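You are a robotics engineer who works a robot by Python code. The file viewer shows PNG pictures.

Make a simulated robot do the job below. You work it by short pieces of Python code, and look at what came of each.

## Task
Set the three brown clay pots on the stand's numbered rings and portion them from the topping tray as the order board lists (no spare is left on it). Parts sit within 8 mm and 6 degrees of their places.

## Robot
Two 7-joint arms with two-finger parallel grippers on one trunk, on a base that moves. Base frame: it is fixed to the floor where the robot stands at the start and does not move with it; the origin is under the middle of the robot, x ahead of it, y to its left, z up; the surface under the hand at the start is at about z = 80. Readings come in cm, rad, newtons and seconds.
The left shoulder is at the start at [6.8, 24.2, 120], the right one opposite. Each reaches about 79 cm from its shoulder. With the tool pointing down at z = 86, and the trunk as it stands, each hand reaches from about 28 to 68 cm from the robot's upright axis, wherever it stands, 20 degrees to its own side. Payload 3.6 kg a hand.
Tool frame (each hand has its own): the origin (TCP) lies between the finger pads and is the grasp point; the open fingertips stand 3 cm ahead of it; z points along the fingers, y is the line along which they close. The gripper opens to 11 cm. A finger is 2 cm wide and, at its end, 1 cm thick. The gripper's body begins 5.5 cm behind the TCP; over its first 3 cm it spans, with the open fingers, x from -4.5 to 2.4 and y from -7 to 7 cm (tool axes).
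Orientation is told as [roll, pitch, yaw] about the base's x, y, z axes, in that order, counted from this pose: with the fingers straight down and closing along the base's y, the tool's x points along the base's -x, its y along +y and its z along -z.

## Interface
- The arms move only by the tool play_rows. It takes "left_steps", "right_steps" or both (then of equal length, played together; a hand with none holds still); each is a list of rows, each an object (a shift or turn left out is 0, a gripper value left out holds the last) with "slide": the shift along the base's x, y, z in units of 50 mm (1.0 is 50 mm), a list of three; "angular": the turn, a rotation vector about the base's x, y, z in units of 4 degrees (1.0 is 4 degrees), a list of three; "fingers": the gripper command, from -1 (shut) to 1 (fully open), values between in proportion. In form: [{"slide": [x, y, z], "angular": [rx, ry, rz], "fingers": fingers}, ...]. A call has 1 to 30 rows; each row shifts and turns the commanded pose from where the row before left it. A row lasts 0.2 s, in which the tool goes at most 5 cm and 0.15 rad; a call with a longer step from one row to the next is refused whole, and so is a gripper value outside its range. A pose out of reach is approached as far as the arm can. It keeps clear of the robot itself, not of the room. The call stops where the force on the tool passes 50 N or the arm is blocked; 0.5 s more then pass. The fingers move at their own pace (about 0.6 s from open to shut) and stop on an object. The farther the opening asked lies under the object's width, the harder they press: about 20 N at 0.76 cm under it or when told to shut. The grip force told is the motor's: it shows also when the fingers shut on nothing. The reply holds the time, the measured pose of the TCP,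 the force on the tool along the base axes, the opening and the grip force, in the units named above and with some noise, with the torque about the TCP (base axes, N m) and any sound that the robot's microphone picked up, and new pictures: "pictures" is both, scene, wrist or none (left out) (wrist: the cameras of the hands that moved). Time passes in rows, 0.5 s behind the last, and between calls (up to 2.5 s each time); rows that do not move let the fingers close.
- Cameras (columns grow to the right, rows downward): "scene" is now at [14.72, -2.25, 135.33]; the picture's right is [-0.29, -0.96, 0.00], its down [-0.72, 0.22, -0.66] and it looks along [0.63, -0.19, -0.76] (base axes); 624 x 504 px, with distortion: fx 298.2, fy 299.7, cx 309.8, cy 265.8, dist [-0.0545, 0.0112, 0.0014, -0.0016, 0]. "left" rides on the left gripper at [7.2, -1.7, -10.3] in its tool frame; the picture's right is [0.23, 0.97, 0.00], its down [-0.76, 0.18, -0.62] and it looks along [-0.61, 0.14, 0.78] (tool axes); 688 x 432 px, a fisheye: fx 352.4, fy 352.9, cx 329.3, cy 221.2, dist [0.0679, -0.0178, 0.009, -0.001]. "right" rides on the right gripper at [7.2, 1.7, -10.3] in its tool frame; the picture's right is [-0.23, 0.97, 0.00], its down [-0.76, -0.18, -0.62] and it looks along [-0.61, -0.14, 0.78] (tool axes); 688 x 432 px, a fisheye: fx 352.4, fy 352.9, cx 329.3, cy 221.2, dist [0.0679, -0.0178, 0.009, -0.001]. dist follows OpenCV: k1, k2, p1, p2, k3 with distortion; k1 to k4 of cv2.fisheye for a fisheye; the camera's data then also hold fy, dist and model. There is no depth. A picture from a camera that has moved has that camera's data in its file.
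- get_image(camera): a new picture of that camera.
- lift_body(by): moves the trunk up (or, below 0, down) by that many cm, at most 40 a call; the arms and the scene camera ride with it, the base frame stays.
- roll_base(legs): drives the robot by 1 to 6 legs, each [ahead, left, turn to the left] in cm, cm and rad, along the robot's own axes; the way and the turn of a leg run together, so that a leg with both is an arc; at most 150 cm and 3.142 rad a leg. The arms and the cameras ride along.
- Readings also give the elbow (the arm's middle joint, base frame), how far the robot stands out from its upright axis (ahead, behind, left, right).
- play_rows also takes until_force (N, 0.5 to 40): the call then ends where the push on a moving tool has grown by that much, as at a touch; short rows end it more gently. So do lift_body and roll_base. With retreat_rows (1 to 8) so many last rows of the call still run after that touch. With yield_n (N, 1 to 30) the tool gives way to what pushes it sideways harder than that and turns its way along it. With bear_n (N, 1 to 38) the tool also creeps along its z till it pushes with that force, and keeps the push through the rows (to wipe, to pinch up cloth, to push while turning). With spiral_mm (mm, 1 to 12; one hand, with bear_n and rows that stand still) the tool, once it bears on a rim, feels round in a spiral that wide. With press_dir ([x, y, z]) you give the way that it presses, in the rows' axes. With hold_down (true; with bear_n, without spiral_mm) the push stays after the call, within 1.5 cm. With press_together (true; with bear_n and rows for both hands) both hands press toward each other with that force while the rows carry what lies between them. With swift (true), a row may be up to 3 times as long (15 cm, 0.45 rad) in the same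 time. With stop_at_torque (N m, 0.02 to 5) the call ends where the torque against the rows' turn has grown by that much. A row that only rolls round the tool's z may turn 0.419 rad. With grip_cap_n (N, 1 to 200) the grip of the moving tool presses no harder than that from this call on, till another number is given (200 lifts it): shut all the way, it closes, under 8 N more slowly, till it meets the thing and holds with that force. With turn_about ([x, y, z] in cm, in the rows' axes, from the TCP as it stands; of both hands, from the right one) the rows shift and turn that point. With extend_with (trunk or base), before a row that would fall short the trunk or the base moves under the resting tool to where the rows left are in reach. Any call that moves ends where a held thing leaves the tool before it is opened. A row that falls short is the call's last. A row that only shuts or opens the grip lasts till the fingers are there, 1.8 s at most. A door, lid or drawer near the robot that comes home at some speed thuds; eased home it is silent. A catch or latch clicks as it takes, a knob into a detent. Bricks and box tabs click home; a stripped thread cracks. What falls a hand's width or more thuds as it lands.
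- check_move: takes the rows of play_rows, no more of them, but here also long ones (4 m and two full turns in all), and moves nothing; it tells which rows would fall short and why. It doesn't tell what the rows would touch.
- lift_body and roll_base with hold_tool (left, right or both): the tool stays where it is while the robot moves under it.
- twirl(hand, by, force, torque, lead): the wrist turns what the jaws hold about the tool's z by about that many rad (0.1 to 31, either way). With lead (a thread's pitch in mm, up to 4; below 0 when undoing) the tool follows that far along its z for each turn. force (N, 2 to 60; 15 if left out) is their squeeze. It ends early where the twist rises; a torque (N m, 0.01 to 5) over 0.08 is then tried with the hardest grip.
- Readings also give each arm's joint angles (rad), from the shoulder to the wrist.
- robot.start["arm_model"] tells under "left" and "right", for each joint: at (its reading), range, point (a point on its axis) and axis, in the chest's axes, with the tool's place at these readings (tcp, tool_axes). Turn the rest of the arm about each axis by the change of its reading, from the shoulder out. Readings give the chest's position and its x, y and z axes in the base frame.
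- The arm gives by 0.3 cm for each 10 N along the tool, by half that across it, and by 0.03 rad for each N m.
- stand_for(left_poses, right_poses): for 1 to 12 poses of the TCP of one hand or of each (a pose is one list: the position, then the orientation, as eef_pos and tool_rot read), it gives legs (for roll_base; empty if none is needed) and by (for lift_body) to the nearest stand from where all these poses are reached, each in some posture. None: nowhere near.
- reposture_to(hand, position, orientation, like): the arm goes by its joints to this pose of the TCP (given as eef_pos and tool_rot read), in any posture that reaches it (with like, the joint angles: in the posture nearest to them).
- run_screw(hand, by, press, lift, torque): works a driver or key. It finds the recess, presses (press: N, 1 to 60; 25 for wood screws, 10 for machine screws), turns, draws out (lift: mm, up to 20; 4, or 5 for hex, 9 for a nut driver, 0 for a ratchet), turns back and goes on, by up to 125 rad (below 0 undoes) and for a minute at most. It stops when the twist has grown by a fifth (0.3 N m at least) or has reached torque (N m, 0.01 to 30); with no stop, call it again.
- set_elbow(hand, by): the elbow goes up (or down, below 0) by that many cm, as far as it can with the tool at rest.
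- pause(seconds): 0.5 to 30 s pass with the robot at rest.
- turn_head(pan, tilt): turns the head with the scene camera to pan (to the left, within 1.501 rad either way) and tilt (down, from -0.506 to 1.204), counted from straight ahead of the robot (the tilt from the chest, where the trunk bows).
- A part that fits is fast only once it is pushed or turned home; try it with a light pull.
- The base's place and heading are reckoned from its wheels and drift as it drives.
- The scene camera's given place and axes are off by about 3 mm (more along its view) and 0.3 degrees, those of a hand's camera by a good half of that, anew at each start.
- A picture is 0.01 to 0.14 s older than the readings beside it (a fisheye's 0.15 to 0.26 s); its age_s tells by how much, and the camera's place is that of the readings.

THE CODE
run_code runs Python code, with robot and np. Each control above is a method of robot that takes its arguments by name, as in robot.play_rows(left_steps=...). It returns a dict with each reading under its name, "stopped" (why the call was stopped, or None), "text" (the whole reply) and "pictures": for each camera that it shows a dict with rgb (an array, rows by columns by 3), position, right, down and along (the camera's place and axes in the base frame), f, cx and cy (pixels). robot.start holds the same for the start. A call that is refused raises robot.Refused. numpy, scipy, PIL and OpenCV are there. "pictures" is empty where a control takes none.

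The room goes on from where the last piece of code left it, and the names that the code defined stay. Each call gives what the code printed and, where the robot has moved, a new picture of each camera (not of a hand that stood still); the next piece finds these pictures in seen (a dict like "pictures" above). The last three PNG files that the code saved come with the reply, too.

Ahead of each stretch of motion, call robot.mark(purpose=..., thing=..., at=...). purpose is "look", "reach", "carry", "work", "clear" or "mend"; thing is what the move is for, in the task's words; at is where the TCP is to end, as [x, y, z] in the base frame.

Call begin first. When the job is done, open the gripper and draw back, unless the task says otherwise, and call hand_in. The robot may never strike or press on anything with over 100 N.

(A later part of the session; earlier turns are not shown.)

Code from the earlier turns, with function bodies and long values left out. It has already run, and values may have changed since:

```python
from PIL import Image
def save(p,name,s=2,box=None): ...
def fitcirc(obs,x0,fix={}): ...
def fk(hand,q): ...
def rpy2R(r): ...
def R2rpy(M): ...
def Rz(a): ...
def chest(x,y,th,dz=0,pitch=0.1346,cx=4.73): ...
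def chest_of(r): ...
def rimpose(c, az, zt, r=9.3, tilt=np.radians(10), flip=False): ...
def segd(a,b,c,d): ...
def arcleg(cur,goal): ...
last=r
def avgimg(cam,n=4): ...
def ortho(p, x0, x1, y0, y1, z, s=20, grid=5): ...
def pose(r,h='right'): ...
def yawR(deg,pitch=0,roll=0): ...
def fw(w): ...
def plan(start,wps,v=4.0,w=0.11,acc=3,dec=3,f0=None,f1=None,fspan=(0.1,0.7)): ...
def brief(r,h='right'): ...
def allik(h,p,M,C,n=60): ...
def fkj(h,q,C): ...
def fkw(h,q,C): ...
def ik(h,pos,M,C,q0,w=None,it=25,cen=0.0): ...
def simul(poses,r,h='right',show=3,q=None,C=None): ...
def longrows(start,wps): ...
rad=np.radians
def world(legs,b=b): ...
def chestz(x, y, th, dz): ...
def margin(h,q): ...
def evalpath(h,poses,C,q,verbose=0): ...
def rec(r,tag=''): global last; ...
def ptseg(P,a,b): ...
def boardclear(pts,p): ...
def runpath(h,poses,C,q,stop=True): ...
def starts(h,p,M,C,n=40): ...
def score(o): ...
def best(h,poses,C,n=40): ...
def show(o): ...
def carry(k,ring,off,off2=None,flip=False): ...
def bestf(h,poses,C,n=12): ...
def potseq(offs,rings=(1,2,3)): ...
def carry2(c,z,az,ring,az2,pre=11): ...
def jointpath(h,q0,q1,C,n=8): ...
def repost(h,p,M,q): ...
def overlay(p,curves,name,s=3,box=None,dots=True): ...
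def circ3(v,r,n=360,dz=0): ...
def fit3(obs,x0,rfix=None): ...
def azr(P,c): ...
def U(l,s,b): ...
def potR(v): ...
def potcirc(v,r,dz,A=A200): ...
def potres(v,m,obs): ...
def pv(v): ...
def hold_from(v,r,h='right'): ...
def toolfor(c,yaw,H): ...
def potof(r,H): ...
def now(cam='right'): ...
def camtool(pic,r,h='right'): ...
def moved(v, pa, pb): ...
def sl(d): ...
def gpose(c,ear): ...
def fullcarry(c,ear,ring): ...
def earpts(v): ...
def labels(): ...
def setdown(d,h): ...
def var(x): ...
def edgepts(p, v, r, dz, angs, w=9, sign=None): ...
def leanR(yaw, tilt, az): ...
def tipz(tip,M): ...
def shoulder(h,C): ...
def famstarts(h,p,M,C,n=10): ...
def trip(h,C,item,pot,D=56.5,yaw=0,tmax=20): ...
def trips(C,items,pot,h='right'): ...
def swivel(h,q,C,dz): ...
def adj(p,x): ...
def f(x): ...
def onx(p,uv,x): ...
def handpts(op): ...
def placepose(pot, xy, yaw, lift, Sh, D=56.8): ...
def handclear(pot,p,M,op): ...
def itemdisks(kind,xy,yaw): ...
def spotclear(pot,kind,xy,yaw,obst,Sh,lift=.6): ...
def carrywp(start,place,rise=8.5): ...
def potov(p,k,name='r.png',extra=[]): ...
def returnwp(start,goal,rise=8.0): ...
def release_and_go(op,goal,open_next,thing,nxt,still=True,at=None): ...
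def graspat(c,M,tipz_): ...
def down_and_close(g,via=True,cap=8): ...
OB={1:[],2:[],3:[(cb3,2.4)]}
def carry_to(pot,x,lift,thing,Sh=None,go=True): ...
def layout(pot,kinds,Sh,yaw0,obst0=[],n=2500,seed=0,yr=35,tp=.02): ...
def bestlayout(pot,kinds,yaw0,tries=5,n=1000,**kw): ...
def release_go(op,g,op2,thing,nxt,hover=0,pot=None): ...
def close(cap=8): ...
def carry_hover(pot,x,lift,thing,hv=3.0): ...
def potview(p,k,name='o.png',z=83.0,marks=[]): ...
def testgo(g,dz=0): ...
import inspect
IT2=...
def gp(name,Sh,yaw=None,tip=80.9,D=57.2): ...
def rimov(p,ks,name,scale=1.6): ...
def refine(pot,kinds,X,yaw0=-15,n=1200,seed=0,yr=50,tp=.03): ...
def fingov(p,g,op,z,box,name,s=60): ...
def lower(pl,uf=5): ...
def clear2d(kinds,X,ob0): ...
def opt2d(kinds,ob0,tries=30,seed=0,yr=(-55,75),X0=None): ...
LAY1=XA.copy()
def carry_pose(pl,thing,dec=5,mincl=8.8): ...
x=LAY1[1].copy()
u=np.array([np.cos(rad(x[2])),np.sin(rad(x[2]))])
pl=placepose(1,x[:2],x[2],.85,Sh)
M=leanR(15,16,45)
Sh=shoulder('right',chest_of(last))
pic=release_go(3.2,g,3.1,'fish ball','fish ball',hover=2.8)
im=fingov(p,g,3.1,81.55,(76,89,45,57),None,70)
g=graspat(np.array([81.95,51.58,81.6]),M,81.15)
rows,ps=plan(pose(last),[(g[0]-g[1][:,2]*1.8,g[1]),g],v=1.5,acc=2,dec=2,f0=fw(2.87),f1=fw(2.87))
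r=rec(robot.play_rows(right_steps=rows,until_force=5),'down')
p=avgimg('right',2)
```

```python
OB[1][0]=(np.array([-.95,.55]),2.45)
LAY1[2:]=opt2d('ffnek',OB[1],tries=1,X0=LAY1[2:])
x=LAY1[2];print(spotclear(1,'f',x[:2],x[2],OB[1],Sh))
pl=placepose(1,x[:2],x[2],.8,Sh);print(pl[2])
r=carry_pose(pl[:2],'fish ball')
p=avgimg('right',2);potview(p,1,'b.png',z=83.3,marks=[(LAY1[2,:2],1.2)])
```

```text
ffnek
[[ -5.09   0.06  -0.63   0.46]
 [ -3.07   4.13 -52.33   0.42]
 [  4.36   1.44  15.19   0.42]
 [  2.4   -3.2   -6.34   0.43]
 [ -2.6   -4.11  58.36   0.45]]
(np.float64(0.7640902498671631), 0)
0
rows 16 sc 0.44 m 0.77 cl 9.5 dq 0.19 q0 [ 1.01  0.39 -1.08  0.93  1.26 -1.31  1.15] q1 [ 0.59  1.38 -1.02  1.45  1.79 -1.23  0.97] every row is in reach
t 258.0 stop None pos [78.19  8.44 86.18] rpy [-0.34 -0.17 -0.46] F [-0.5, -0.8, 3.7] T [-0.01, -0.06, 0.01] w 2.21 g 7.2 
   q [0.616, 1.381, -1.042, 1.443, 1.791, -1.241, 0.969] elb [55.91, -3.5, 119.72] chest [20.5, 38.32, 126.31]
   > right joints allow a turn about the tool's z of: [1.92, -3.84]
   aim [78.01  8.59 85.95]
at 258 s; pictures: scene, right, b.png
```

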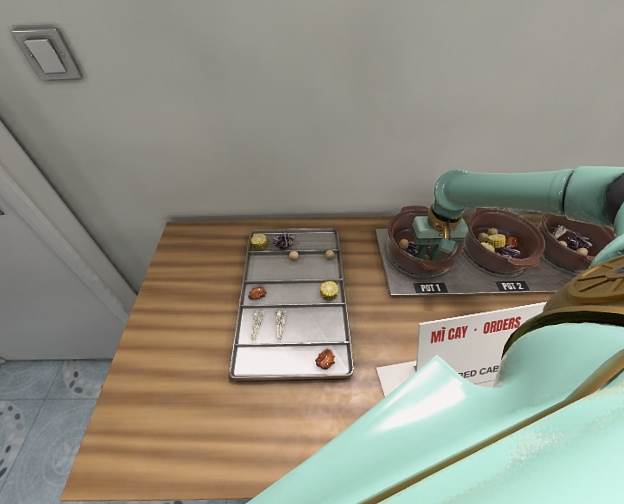

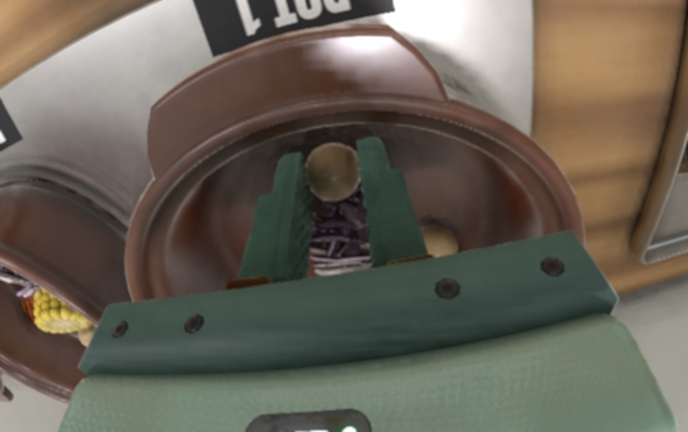

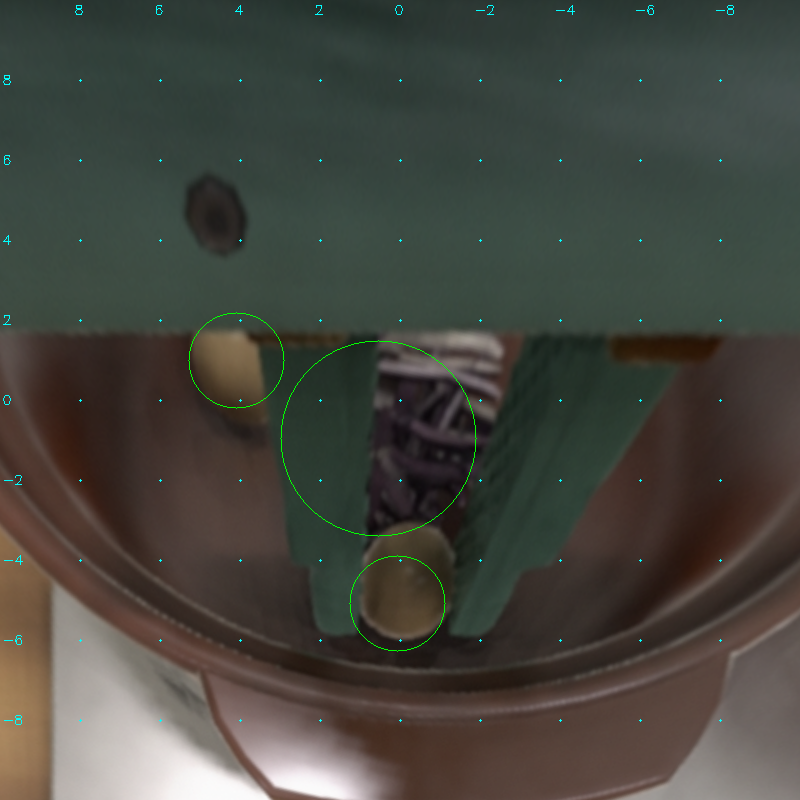

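```python
OB[1].append((np.array([-4.8,-.1]),1.2))
IT2['f5']=(82.4,42.05,0);Sh=shoulder('right',chest_of(last))
g,t=gp('f5',Sh,tip=81.0);print(g[0],t)
pic=release_go(3.1,g,3.9,'fish ball','fish ball',hover=0)
potview(pic,1,'a.png',z=83.3)
close()
```

```text
[82.25 41.98 83.99] 4
rows 14 sc 0.50 m 0.85 cl 10.0 dq 0.16 q0 [ 0.62  1.38 -1.04  1.44  1.79 -1.24  0.97] q1 [ 1.    0.51 -1.04  0.95  1.44 -1.57  1.38] every row is in reach
t 262.9 stop None pos [82.07 42.35 83.71] rpy [ 2.12 -3.32 -0.29] F [0.6, -0.4, 0.2] T [-0.01, 0.0, -0.01] w 3.8 g 0.0 
   q [0.998, 0.504, -1.037, 0.949, 1.443, -1.562, 1.386] elb [61.74, 20.94, 109.94] chest [20.57, 38.43, 126.28]
   > right joints allow a turn about the tool's z of: [1.571, -4.363]
   aim [82.25 41.98 83.99]
t 264.3 stop None pos [82.09 42.38 83.72] rpy [ 2.01 -3.5  -0.34] F [-0.8, 0.1, 0.2] T [-0.01, -0.05, 0.02] w 2.32 g 6.6 
   q [1.0, 0.501, -1.037, 0.944, 1.443, -1.564, 1.384] elb [61.91, 21.44, 109.67] chest [20.55, 38.44, 126.28]
   > right joints allow a turn about the tool's z of: [1.571, -4.363]
at 264 s; pictures: scene, right, a.png
```

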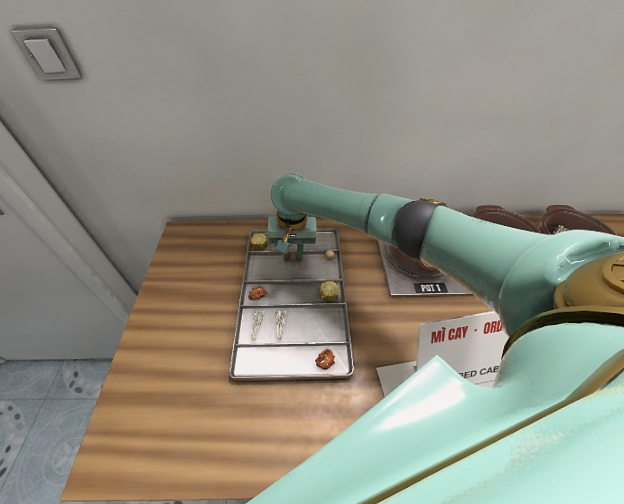

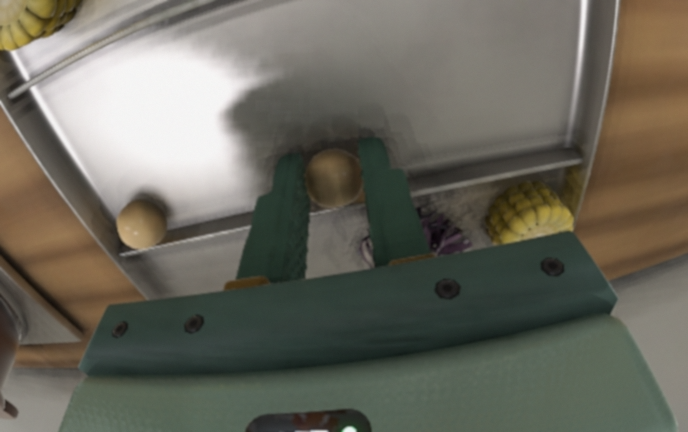

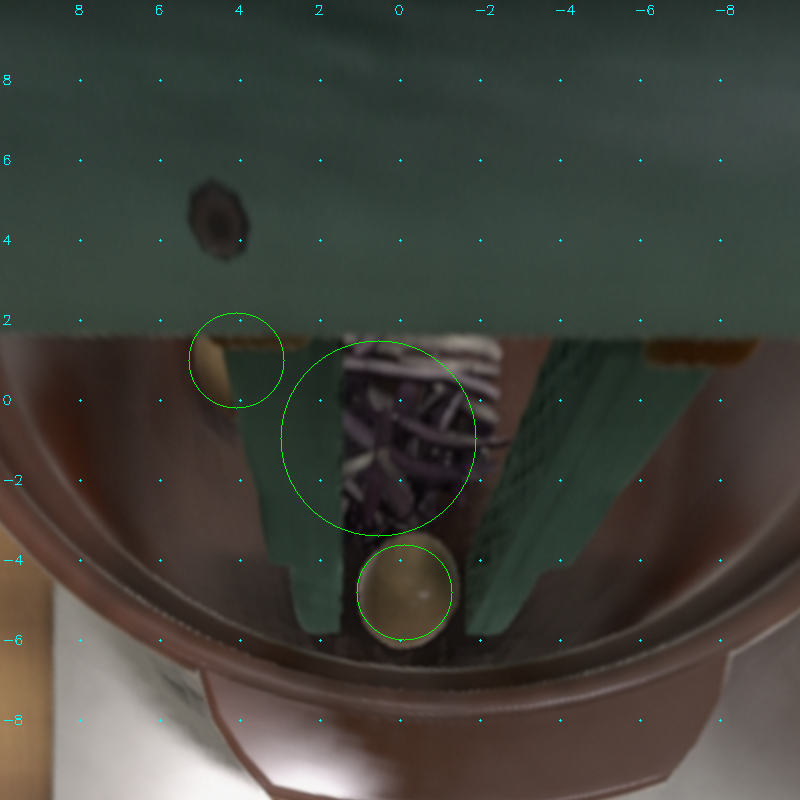

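```python
OB[1][0]=(np.array([-1.15,.55]),2.45);OB[1][2]=(np.array([-4.85,-.1]),1.2)
LAY1[3:]=opt2d('fnek',OB[1],tries=1,X0=LAY1[3:])
x=LAY1[3].copy();u=np.array([np.cos(rad(x[2])),np.sin(rad(x[2]))]);x[:2]-=.1*u;print(spotclear(1,'f',x[:2],x[2],OB[1],Sh))
pl=placepose(1,x[:2],x[2],.55,Sh);print(pl[2])
r=carry_pose(pl[:2],'fish ball')
p=avgimg('right',2);potview(p,1,'b.png',z=83.3,marks=[(LAY1[3,:2],1.2)])
ST5=avgimg('scene',8);Image.fromarray(ortho(ST5,49,77,28,56,81.2,34,2)).save('c.png')
```

```text
fnek
[[ -3.13   4.13 -52.27   0.39]
 [  4.35   1.47  15.23   0.41]
 [  2.39  -3.16  -7.31   0.43]
 [ -2.52  -4.17  59.72   0.43]]
(np.float64(0.34993392422015324), 0)
0
rows 16 sc 0.49 m 0.90 cl 9.9 dq 0.15 q0 [ 1.    0.5  -1.04  0.95  1.44 -1.56  1.39] q1 [ 0.65  1.25 -0.97  1.38  1.75 -1.37  1.95] every row is in reach
t 268.0 stop None pos [79.92 12.57 85.8 ] rpy [  0.11   0.06 -52.2 ] F [0.1, 0.5, -1.3] T [-0.01, 0.02, -0.03] w 2.32 g 7.5 
   q [0.686, 1.262, -1.021, 1.382, 1.754, -1.342, 1.946] elb [57.57, -0.88, 117.17] chest [20.56, 38.23, 126.39]
   > right joints allow a turn about the tool's z of: [1.047, -4.887]
   aim [79.91 12.74 85.7 ]
at 268 s; pictures: scene, right, b.png, c.png
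```

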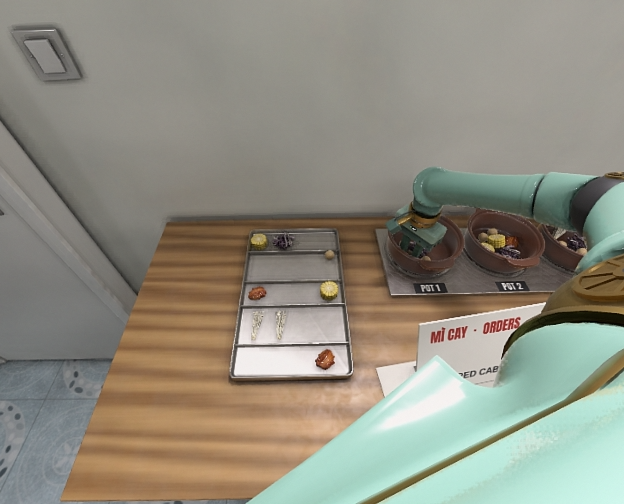

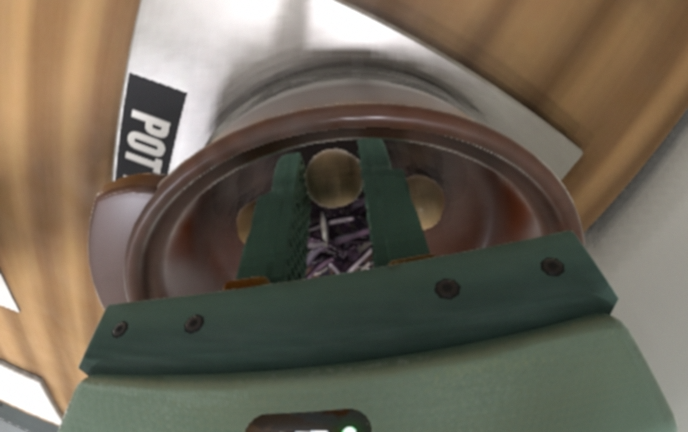

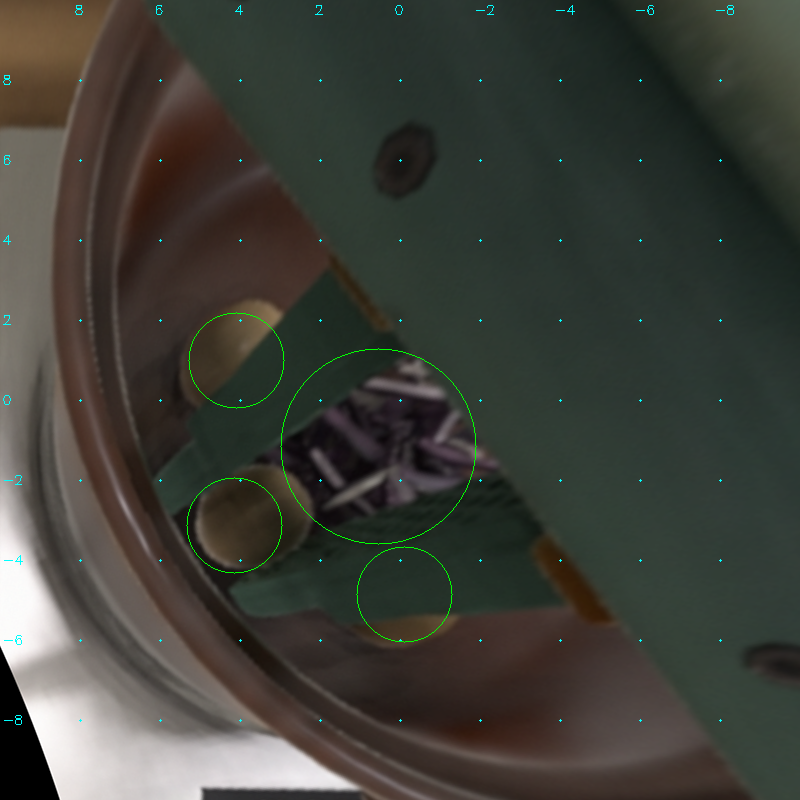

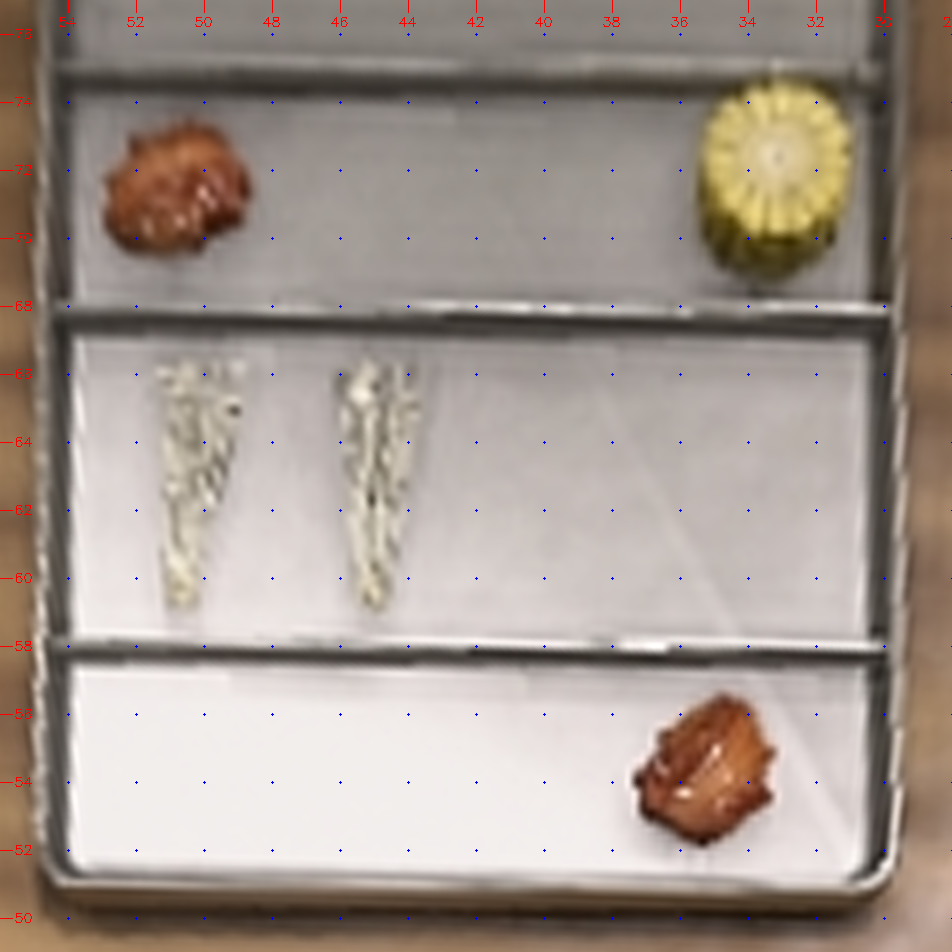

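```python
OB[1].append((np.array([-2.95,3.9]),1.2))
C=chest_of(last);Sh=shoulder('right',C)
def simrest(q,seq):
    cur=pose(last);out=[]
    for nm,g,x in seq:
        pl=placepose(1,x[:2],x[2],.6,Sh)
        ps=plan(cur,returnwp(cur,g),v=4.7)[1];o1=runpath('right',ps,C,q);ps=plan(g,carrywp(g,pl[:2]),v=4.6)[1];o=runpath('right',ps,C,o1['Q'][-1])
        q=o['Q'][-1];cur=pl[:2];print('  ',nm,'m %.2f cl %.1f %.1f'%(min(o['m'],o1['m']),o1['cl'],o['cl']),o1['Q'][-1],fkw('right',o1['Q'][-1],C)[2][3])
gn=graspat([71.05,33.45,82],yawR(55),81.8);ge=graspat([62.4,44.95,81],yawR(-1),80.7)
q=np.array(last['right_joint angles'])
for gk in [graspat([54.1,35.3,81.2],yawR(-30),80.8),graspat([71,50.7,81.2],yawR(-50),80.8),graspat([71,50.7,81.2],yawR(125),80.8)]:
    simrest(q,[('n1',gn,LAY1[4]),('e3',ge,LAY1[5]),('k',gk,LAY1[6])]);print()
for dz in (3,5):
    q2=swivel('right',q,C,dz);print(dz,q2);simrest(q2,[('n1',gn,LAY1[4]),('e3',ge,LAY1[5]),('kA',graspat([54.1,35.3,81.2],yawR(-30),80.8),LAY1[6])])
for M in (leanR(-1,10,90),leanR(-1,10,180),leanR(-1,14,135)):
    simrest(q,[('n1',gn,LAY1[4]),('e3',graspat([62.4,44.95,81],M,80.9),LAY1[5])])
```

```text
n1 m 0.67 cl 8.6 8.6 [ 0.74  0.89 -1.03  1.67  1.53 -1.69  0.79] [ 59.59   7.61 110.04]
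   e3 m 0.63 cl 7.3 7.3 [ 0.84  0.6  -1.23  1.68  1.46 -1.79  2.14] [ 59.91  16.44 107.04]
Traceback (most recent call last):
  File "code146", line 12, in <module>
    simrest(q,[('n1',gn,LAY1[4]),('e3',ge,LAY1[5]),('k',gk,LAY1[6])]);print()
    ~~~~~~~^^^^^^^^^^^^^^^^^^^^^^^^^^^^^^^^^^^^^^^^^^^^^^^^^^^^^^^^^^
  File "code146", line 7, in simrest
    ps=plan(cur,returnwp(cur,g),v=4.7)[1];o1=runpath('right',ps,C,q);ps=plan(g,carrywp(g,pl[:2]),v=4.6)[1];o=runpath('right',ps,C,o1['Q'][-1])
                                                                                                                                  ~~^^^^^
TypeError: 'NoneType' object is not subscriptable
at 268 s; pictures: none, as the robot has not moved
```

```python
def simrest(q,seq):
    cur=pose(last)
    for nm,g,x in seq:
        pl=placepose(1,x[:2],x[2],.6,Sh)
        ps=plan(cur,returnwp(cur,g),v=4.7)[1];o1=runpath('right',ps,C,q)
        if o1 is None: print('  ',nm,'none');continue
        ps=plan(g,carrywp(g,pl[:2]),v=4.6)[1];o=runpath('right',ps,C,o1['Q'][-1])
        if o is None: print('  ',nm,'none2');continue
        if nm[0]!='k': q=o['Q'][-1];cur=pl[:2]
        print('  ',nm,'m %.2f cl %.1f %.1f'%(min(o['m'],o1['m']),o1['cl'],o['cl']),o1['Q'][-1],fkw('right',o1['Q'][-1],C)[2][3])
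seq=[('n1',gn,LAY1[4]),('e3',ge,LAY1[5]),('kA-30',graspat([54.1,35.3,81.2],yawR(-30),80.8),LAY1[6]),('kA0',graspat([54.1,35.3,81.2],yawR(0),80.8),LAY1[6]),('kC-50',graspat([71,50.7,81.2],yawR(-50),80.8),LAY1[6]),('kC125',graspat([71,50.7,81.2],yawR(125),80.8),LAY1[6])]
for dz in (0,3,5,7):
    q2=swivel('right',q,C,dz);print(dz,q2);simrest(q2,seq)
```

```text
0 [ 0.69  1.26 -1.02  1.38  1.75 -1.34  1.95]
   n1 m 0.67 cl 8.6 8.6 [ 0.74  0.89 -1.03  1.67  1.53 -1.69  0.79] [ 59.59   7.61 110.04]
   e3 m 0.63 cl 7.3 7.3 [ 0.84  0.6  -1.23  1.68  1.46 -1.79  2.14] [ 59.91  16.44 107.04]
   kA-30 none
   kA0 m 0.18 cl 5.3 5.3 [ 0.6   0.86 -1.22  2.13  1.33 -1.8   2.31] [ 57.11   6.86 107.28]
   kC-50 m 0.13 cl 9.0 9.0 [ 1.    0.39 -1.19  1.17  1.5  -1.7   2.68] [ 60.71  24.31 108.75]
   kC125 m 0.75 cl 7.5 7.5 [ 0.92  0.35 -1.03  1.17  1.42 -1.8  -0.39] [ 59.37  24.53 107.02]
3 [ 1.11  1.3  -1.59  1.38  1.84 -1.18  1.91]
   n1 m 0.67 cl 13.2 13.2 [ 1.1   0.95 -1.54  1.67  1.59 -1.41  0.8 ] [ 62.72   8.31 115.49]
   e3 m 0.63 cl 12.7 12.7 [ 1.17  0.63 -1.68  1.68  1.54 -1.47  2.16] [ 63.83  18.08 113.37]
   kA-30 none
   kA0 m 0.18 cl 9.3 9.3 [ 1.05  0.89 -1.75  2.13  1.31 -1.5   2.4 ] [ 62.24   9.58 113.3 ]
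   kC-50 m 0.20 cl 13.4 13.4 [ 1.26  0.42 -1.68  1.17  1.72 -1.4   2.66] [ 63.57  25.23 114.36]
   kC125 m 0.80 cl 11.8 11.8 [ 1.15  0.42 -1.49  1.17  1.63 -1.52 -0.38] [ 62.65  24.6  112.1 ]
5 [ 1.41  1.28 -1.99  1.38  1.91 -1.07  1.87]
   n1 m 0.58 cl 16.0 15.7 [ 1.36  0.93 -1.9   1.67  1.64 -1.22  0.79] [ 64.41   9.83 119.16]
   e3 m 0.54 cl 15.7 15.8 [ 1.42  0.57 -2.03  1.68  1.59 -1.21  2.16] [ 65.54  20.82 118.39]
   kA-30 none
   kA0 m 0.18 cl 10.4 10.4 [ 1.36  0.81 -2.12  2.13  1.27 -1.27  2.47] [ 64.9   13.08 117.89]
   kC-50 m 0.30 cl 16.0 16.0 [ 1.46  0.36 -2.07  1.17  1.93 -1.14  2.6 ] [ 64.48  27.53 118.88]
   kC125 m 0.57 cl 14.3 14.3 [ 1.33  0.41 -1.82  1.17  1.79 -1.31 -0.41] [ 64.03  25.87 115.94]
7 [ 1.67  1.22 -2.36  1.38  2.01 -0.94  1.82]
   n1 m 0.20 cl 18.3 17.0 [ 1.59  0.85 -2.25  1.67  1.7  -1.    0.76] [ 65.75  12.43 122.99]
   e3 m 0.17 cl 17.0 17.7 [ 1.64  0.43 -2.37  1.68  1.67 -0.9   2.14] [ 65.86  25.16 123.54]
   kA-30 none
   kA0 m 0.08 cl 11.5 11.5 [ 1.59  0.67 -2.42  2.13  1.22 -1.04  2.57] [ 66.32  17.64 122.21]
   kC-50 m 0.13 cl 17.7 18.1 [ 1.61  0.24 -2.42  1.17  2.18 -0.9   2.47] [ 64.03  30.83 122.66]
   kC125 m 0.17 cl 16.4 16.4 [ 1.49  0.34 -2.13  1.17  1.96 -1.1  -0.47] [ 64.5   28.03 119.58]
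at 268 s; pictures: none, as the robot has not moved
```

```python
g=gn;p_,M_=pose(last);goal=(g[0]+[0,0,3.4],g[1]);wp=returnwp((p_,M_),goal)
rows,ps=plan((p_,M_),wp,v=4.7,w=.13,acc=3,dec=4,f0=fw(3.1),f1=fw(5.4),fspan=(.3,.6))
o=runpath('right',ps,C,q);cm_=robot.check_move(right_steps=rows)['text'];print(len(rows),show(o),cm_);assert o['cl']>9 and cm_.startswith('every')
robot.mark(purpose='clear',thing='fish ball',at=[float(a) for a in wp[0][0]])
rec(robot.play_rows(right_steps=[{'fingers':fw(3.1)}]),'open');pic=avgimg('right',2)
robot.mark(purpose='reach',thing='corn',at=[float(a) for a in g[0]])
r=rec(robot.play_rows(right_steps=rows),'go');brief(r)
r=rec(robot.set_elbow(hand='right',by=5.5),'elbow');brief(r)
potview(pic,1,'a.png',z=83.3)
p=avgimg('right',3);fingov(p,g,5.4,82.7,(65,77,27,40),'b.png')
```

```text
20 sc 0.48 m 0.68 cl 9.8 dq 0.10 q0 [ 0.69  1.26 -1.02  1.38  1.75 -1.35  1.95] q1 [ 0.8   0.93 -1.03  1.75  1.62 -1.77  0.86] every row is in reach
t 272.9 stop None pos [71.21 33.44 88.32] rpy [ 0.11 -0.06 55.18] F [0.4, -0.1, -0.9] T [-0.03, -0.02, 0.0] w 5.36 g 0.1 
   q [0.792, 0.937, -1.018, 1.747, 1.623, -1.77, 0.852] elb [60.34, 6.85, 111.5] chest [20.56, 38.24, 126.39]
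   > right joints allow a turn about the tool's z of: [2.094, -3.84]
t 274.1 stop None pos [71.22 33.47 88.34] rpy [ 0.   -0.06 55.06] F [0.5, -0.2, 0.7] T [0.02, 0.03, 0.01] w 5.36 g 0.0 
   q [1.136, 1.004, -1.485, 1.751, 1.663, -1.513, 0.838] elb [62.75, 7.42, 116.79] chest [20.61, 38.27, 126.24]
at 274 s; pictures: scene, right, a.png, b.png
```

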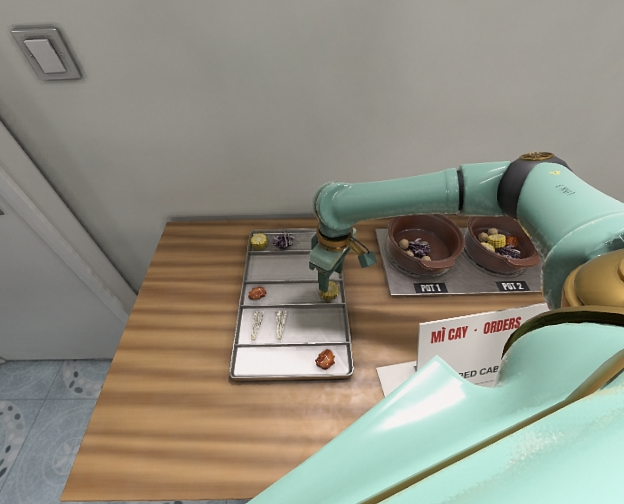

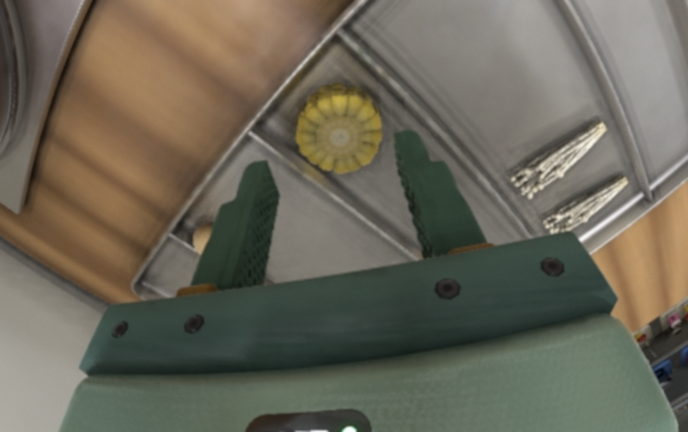

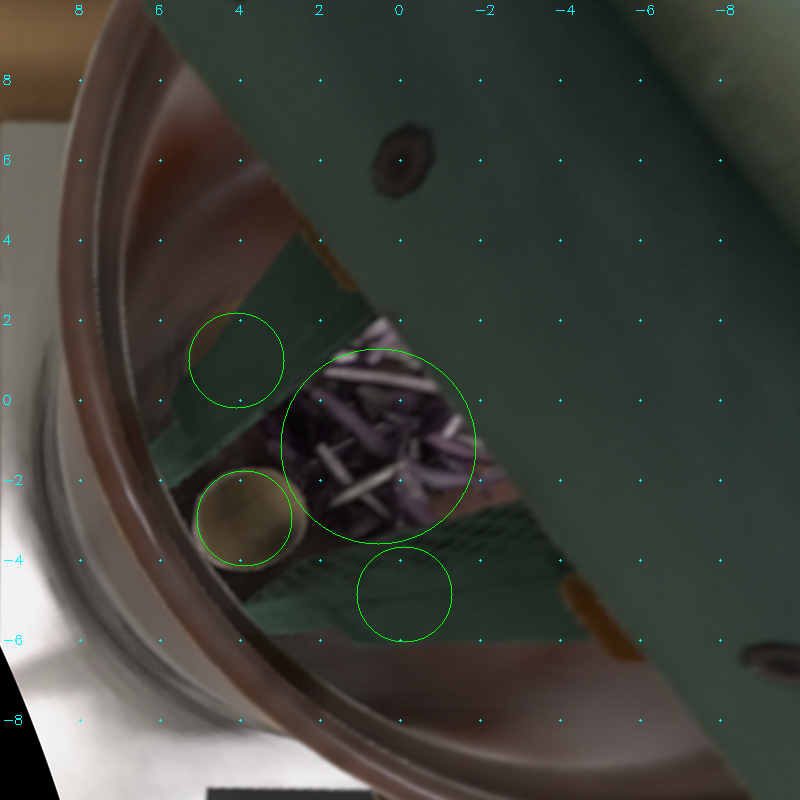

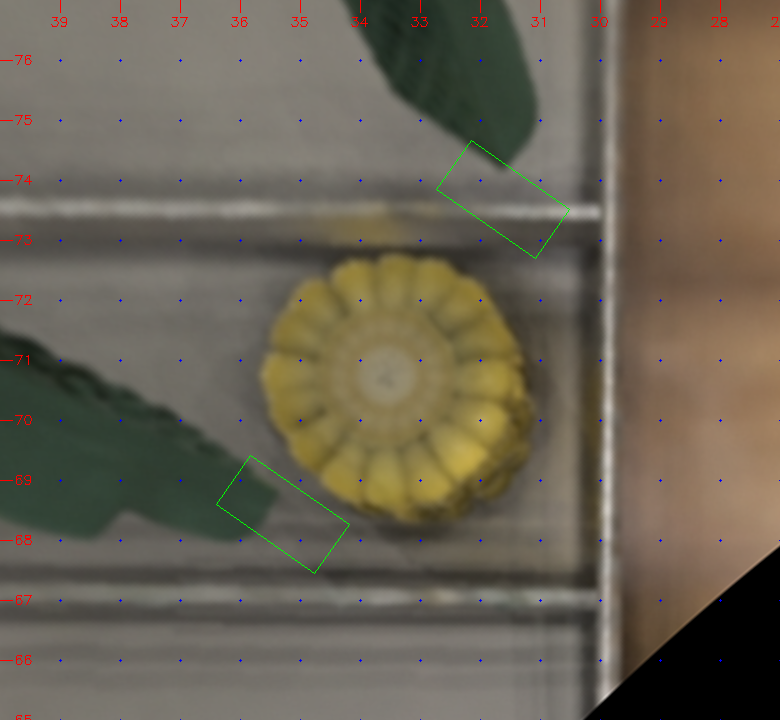

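```python
g=graspat([70.85,33.65,82],yawR(55),81.72)
rows,ps=plan(pose(last),[(g[0]+[0,0,1.8],g[1]),g],v=1.5,acc=2,dec=2)
r=rec(robot.play_rows(right_steps=rows,until_force=5),'down');brief(r);print(g[0]);close()
p=avgimg('right',2);save(p,'a.png',1.5)
```

```text
t 275.9 stop None pos [70.66 33.58 84.65] rpy [ 0.06  0.06 55.18] F [0.3, -0.1, 0.1] T [-0.02, 0.01, -0.02] w 5.36 g 0.0 
   q [1.063, 0.956, -1.492, 1.682, 1.58, -1.429, 0.805] elb [62.61, 8.23, 114.77] chest [20.62, 38.28, 126.23]
   > right joints allow a turn about the tool's z of: [2.094, -3.665]
[70.85 33.65 84.72]
t 276.9 stop None pos [70.81 33.63 84.63] rpy [ 0.11  0.   55.06] F [-0.2, -0.7, 0.1] T [-0.03, 0.01, 0.0] w 4.11 g 6.7 
   q [1.065, 0.955, -1.492, 1.677, 1.583, -1.431, 0.803] elb [62.61, 8.23, 114.77] chest [20.64, 38.28, 126.23]
   > right joints allow a turn about the tool's z of: [2.094, -3.665]
at 277 s; pictures: scene, right, a.png
```

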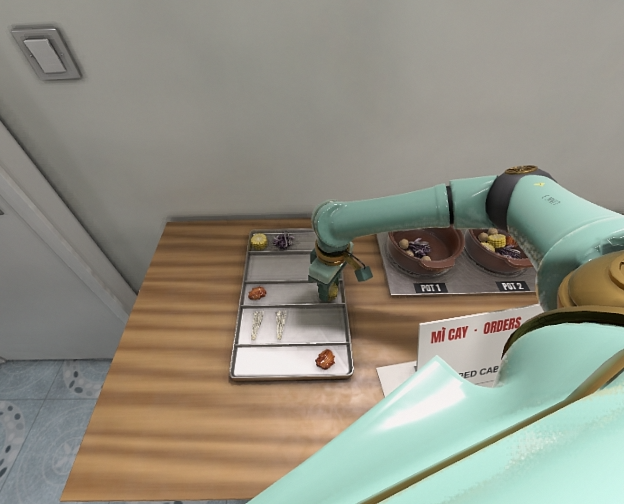

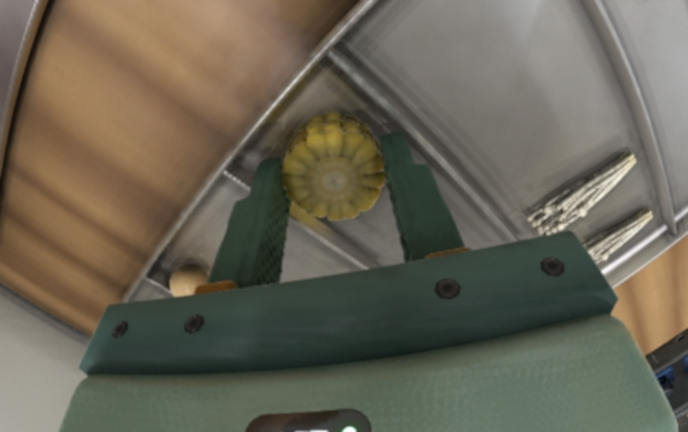

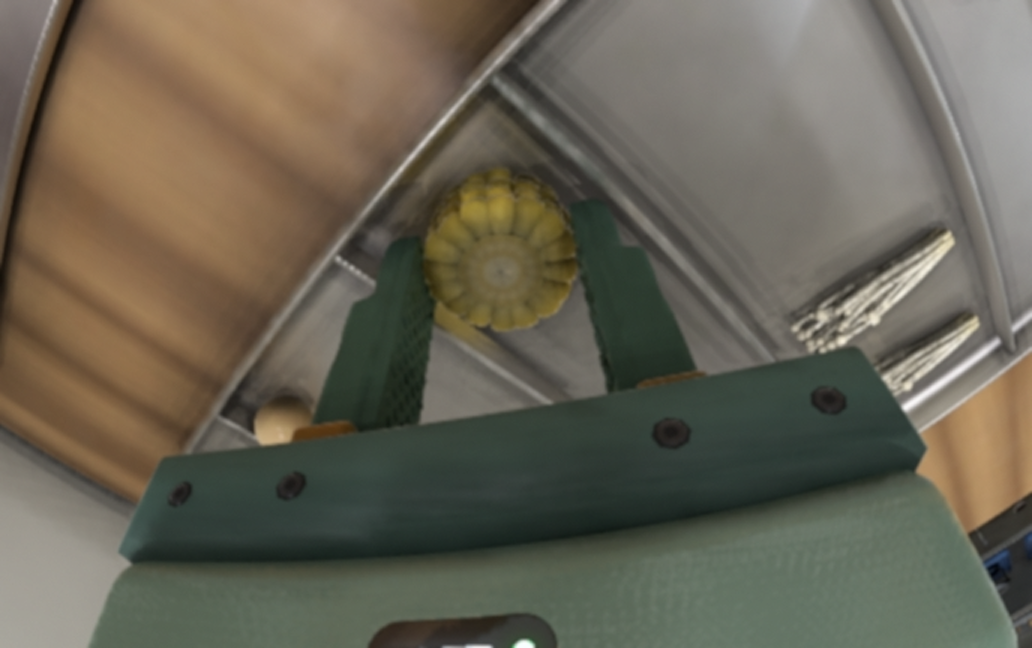

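```python
LAY1[4:]=opt2d('nek',OB[1],tries=1,X0=LAY1[4:])
pl=carry_hover(1,LAY1[4],1.3,'corn',hv=2.8)
p=avgimg('right',2);potview(p,1,'b.png',z=83.3,marks=[(LAY1[4,:2],2.1)])
```

```text
nek
[[ 4.35  1.47 15.24  0.41]
 [ 2.4  -3.16 -7.34  0.43]
 [-2.52 -4.18 59.75  0.43]]
lean 0 rows 13 sc 0.84 m 0.66 cl 12.7 dq 0.18 q0 [ 1.07  0.95 -1.49  1.68  1.58 -1.43  0.8 ] q1 [ 1.08  1.1  -1.4   0.88  1.97 -1.35  0.44] every row is in reach
t 279.9 stop None pos [87.46  9.95 89.07] rpy [-0.11  0.23 15.13] F [0.6, -0.4, -0.2] T [0.03, -0.04, 0.04] w 4.07 g 6.9 
   q [1.133, 1.152, -1.403, 0.962, 1.983, -1.417, 0.501] elb [61.4, 3.3, 118.86] chest [20.64, 38.27, 126.24]
   > right joints allow a turn about the tool's z of: [2.443, -3.491]
at 280 s; pictures: scene, right, b.png
```

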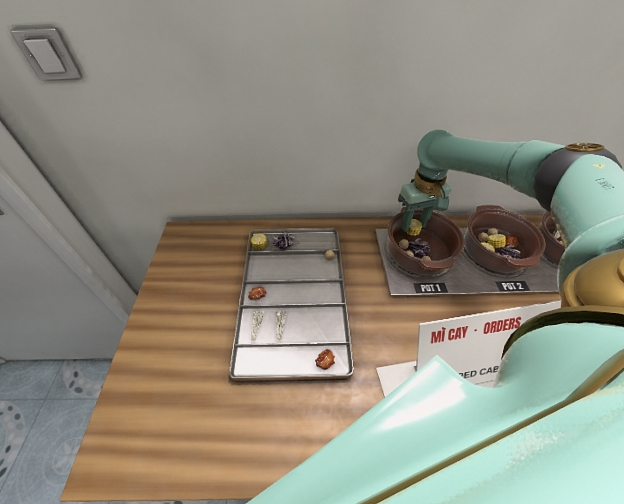

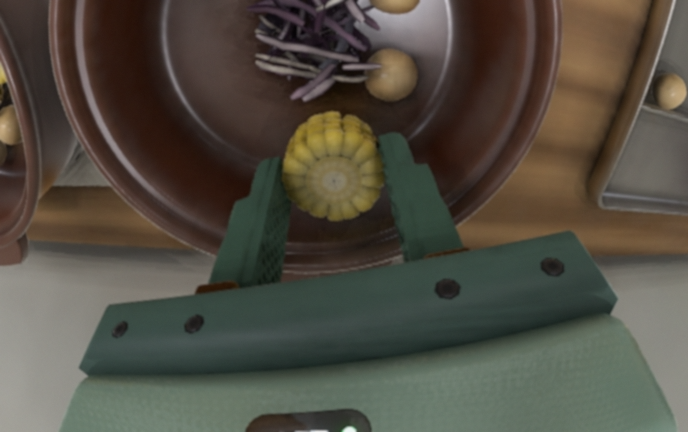

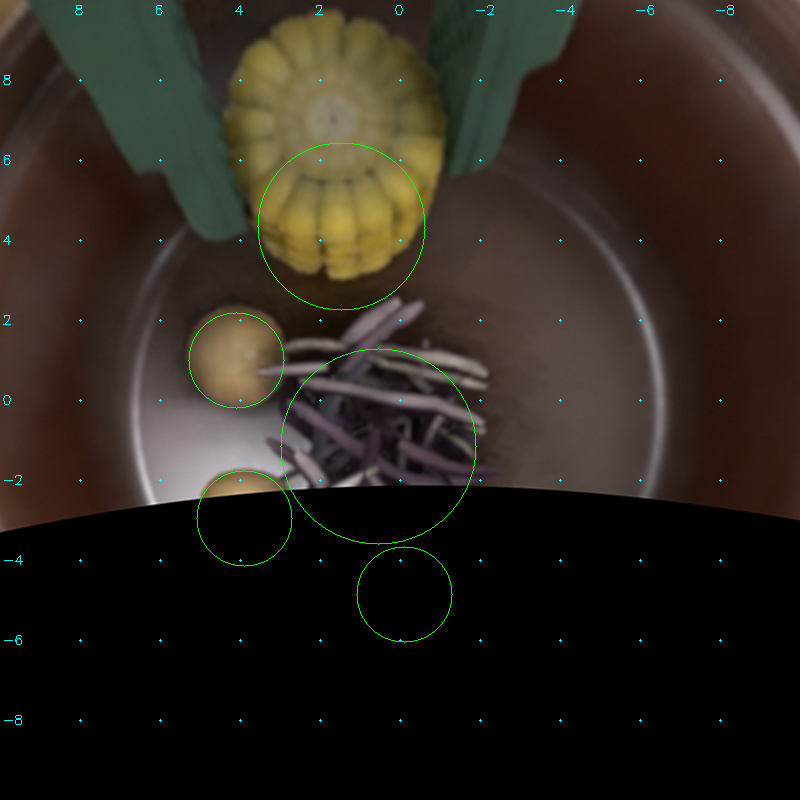

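```python
r=lower(pl)
p=avgimg('right',2);save(p,'a.png',1.2)
```

```text
t 281.4 stop None pos [87.44 10.08 86.53] rpy [-0.23 -0.17 15.13] F [-0.2, -0.6, -0.5] T [-0.02, 0.0, -0.01] w 4.07 g 6.9 
   q [1.079, 1.11, -1.398, 0.901, 1.967, -1.342, 0.45] elb [61.42, 4.29, 117.87] chest [20.64, 38.27, 126.24]
   > right joints allow a turn about the tool's z of: [2.618, -3.491]
   aim [87.45 10.   86.45]
at 281 s; pictures: scene, right, a.png
```

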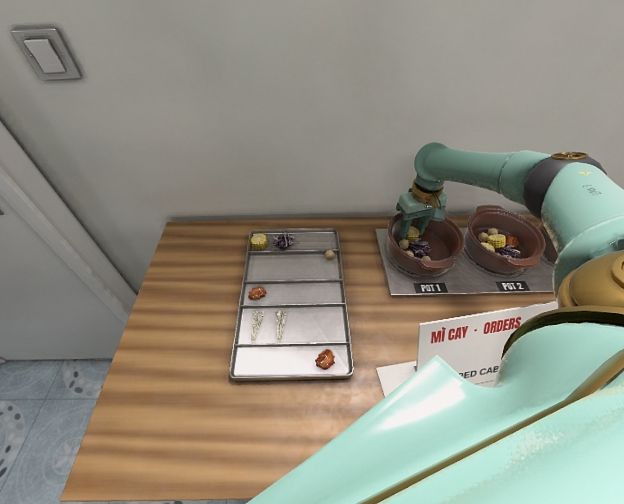

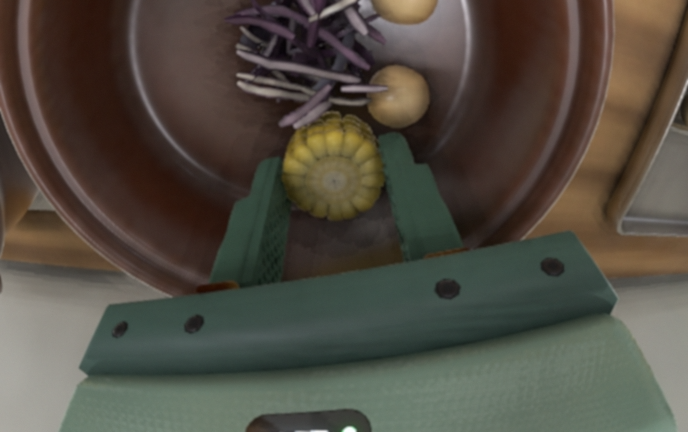

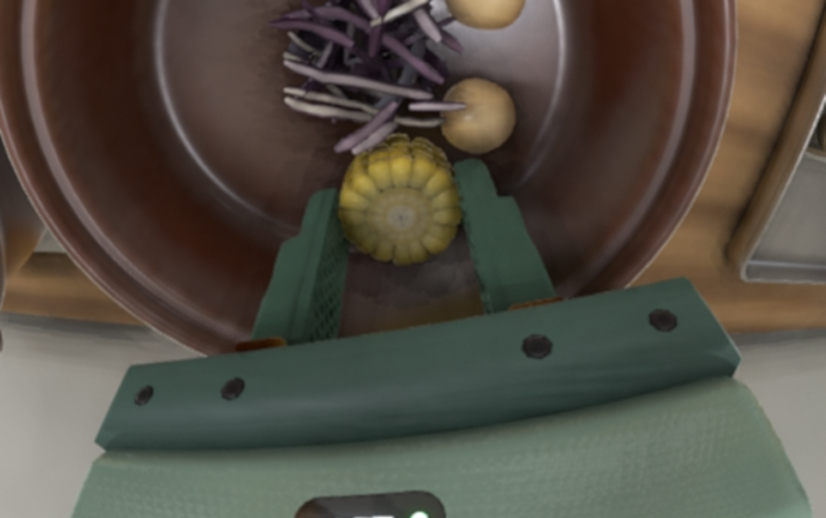

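```python
OB[1].append((np.array([4.35,1.55]),2.12))
g=graspat([62.45,45.0,81],yawR(-1),80.8)
pic=release_go(4.9,g,4.0,'corn','enoki',hover=0)
potview(pic,1,'a.png',z=83.3)
close()
```

```text
rows 16 sc 0.77 m 0.65 cl 12.2 dq 0.19 q0 [ 1.08  1.1  -1.4   0.9   1.97 -1.35  0.45] q1 [ 1.15  0.64 -1.64  1.69  1.54 -1.5   2.17] every row is in reach
t 285.6 stop None pos [62.56 45.03 83.73] rpy [ 0.23  0.23 -0.74] F [0.0, -0.8, -0.1] T [-0.02, 0.01, -0.01] w 3.99 g 0.1 
   q [1.133, 0.642, -1.623, 1.686, 1.534, -1.504, 2.149] elb [63.65, 17.72, 112.72] chest [20.6, 38.26, 126.36]
   > right joints allow a turn about the tool's z of: [0.698, -5.061]
   aim [62.45 45.   83.8 ]
t 287.4 stop None pos [62.51 44.99 83.79] rpy [ 0.06  0.   -0.86] F [0.3, -1.2, -0.4] T [0.03, 0.01, 0.01] w 1.48 g 7.4 
   q [1.134, 0.642, -1.623, 1.689, 1.532, -1.51, 2.157] elb [63.36, 17.67, 112.78] chest [20.6, 38.26, 126.36]
   > right joints allow a turn about the tool's z of: [0.698, -5.061]
at 287 s; pictures: scene, right, a.png
```

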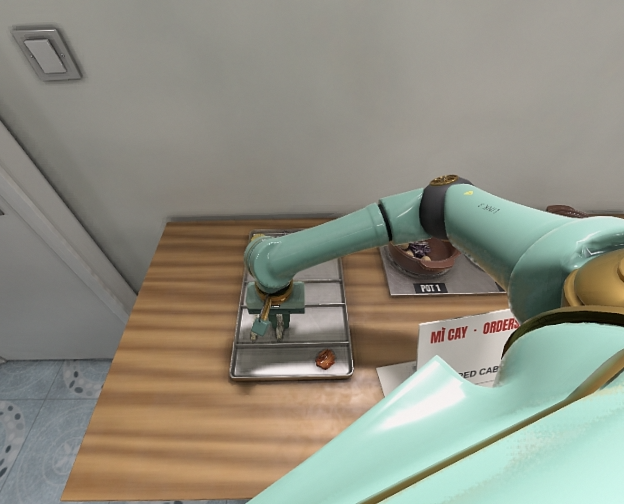

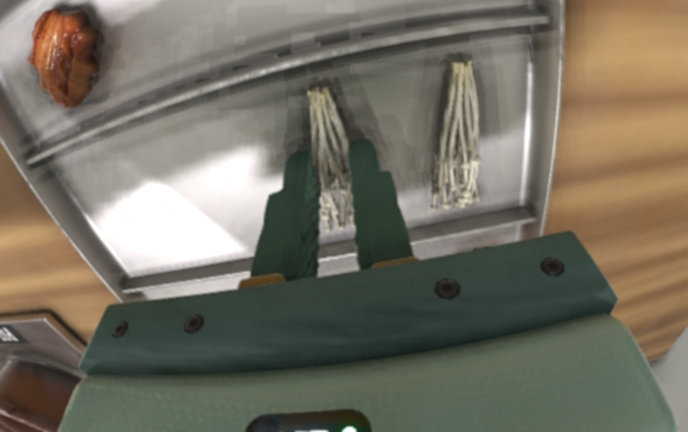

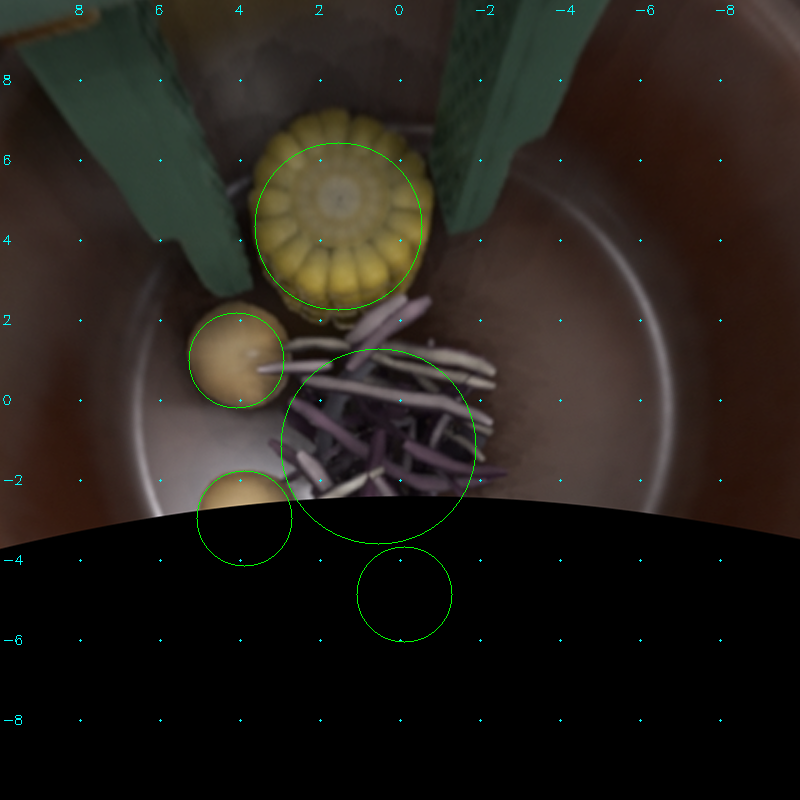

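```python
src=inspect.getsource(clear2d).replace("        for d,r_ in zip(D,rs): c.append","        if k=='e': D=[x[:2]-3*u,x[:2]-1.5*u,x[:2],x[:2]+1.7*u,x[:2]+3*u+.65*v,x[:2]+3*u-.65*v];rs=[.55,.7,.9,1.05,.5,.5]\n        for d,r_ in zip(D,rs): c.append")
exec(src)
LAY1[5:]=opt2d('ek',OB[1],tries=8,X0=LAY1[5:],yr=(-55,100))
```

```text
ek
[[ 2.5  -2.98 -3.32  0.3 ]
 [-2.83 -4.15 56.7   0.29]]
at 287 s; pictures: none, as the robot has not moved
```

```python
x=np.array([2.35,-3.0,-3.3])
pl=carry_hover(1,x,.45,'enoki',hv=2.8)
p=avgimg('right',2);potview(p,1,'b.png',z=83.0,marks=[(x[:2],1.0)])
```

```text
lean 0 rows 16 sc 0.76 m 0.64 cl 12.1 dq 0.17 q0 [ 1.13  0.64 -1.62  1.68  1.53 -1.51  2.16] q1 [ 1.03  1.2  -1.45  0.93  2.03 -1.25  0.67] every row is in reach
t 291.1 stop None pos [85.5   5.3  88.48] rpy [ 0.11  0.06 -3.09] F [-0.3, -0.6, -0.4] T [-0.01, 0.03, -0.03] w 1.48 g 7.5 
   q [1.126, 1.267, -1.503, 1.025, 2.042, -1.311, 0.719] elb [59.9, 0.54, 120.08] chest [20.57, 38.42, 126.1]
   > right joints allow a turn about the tool's z of: [2.269, -3.665]
at 291 s; pictures: scene, right, b.png
```

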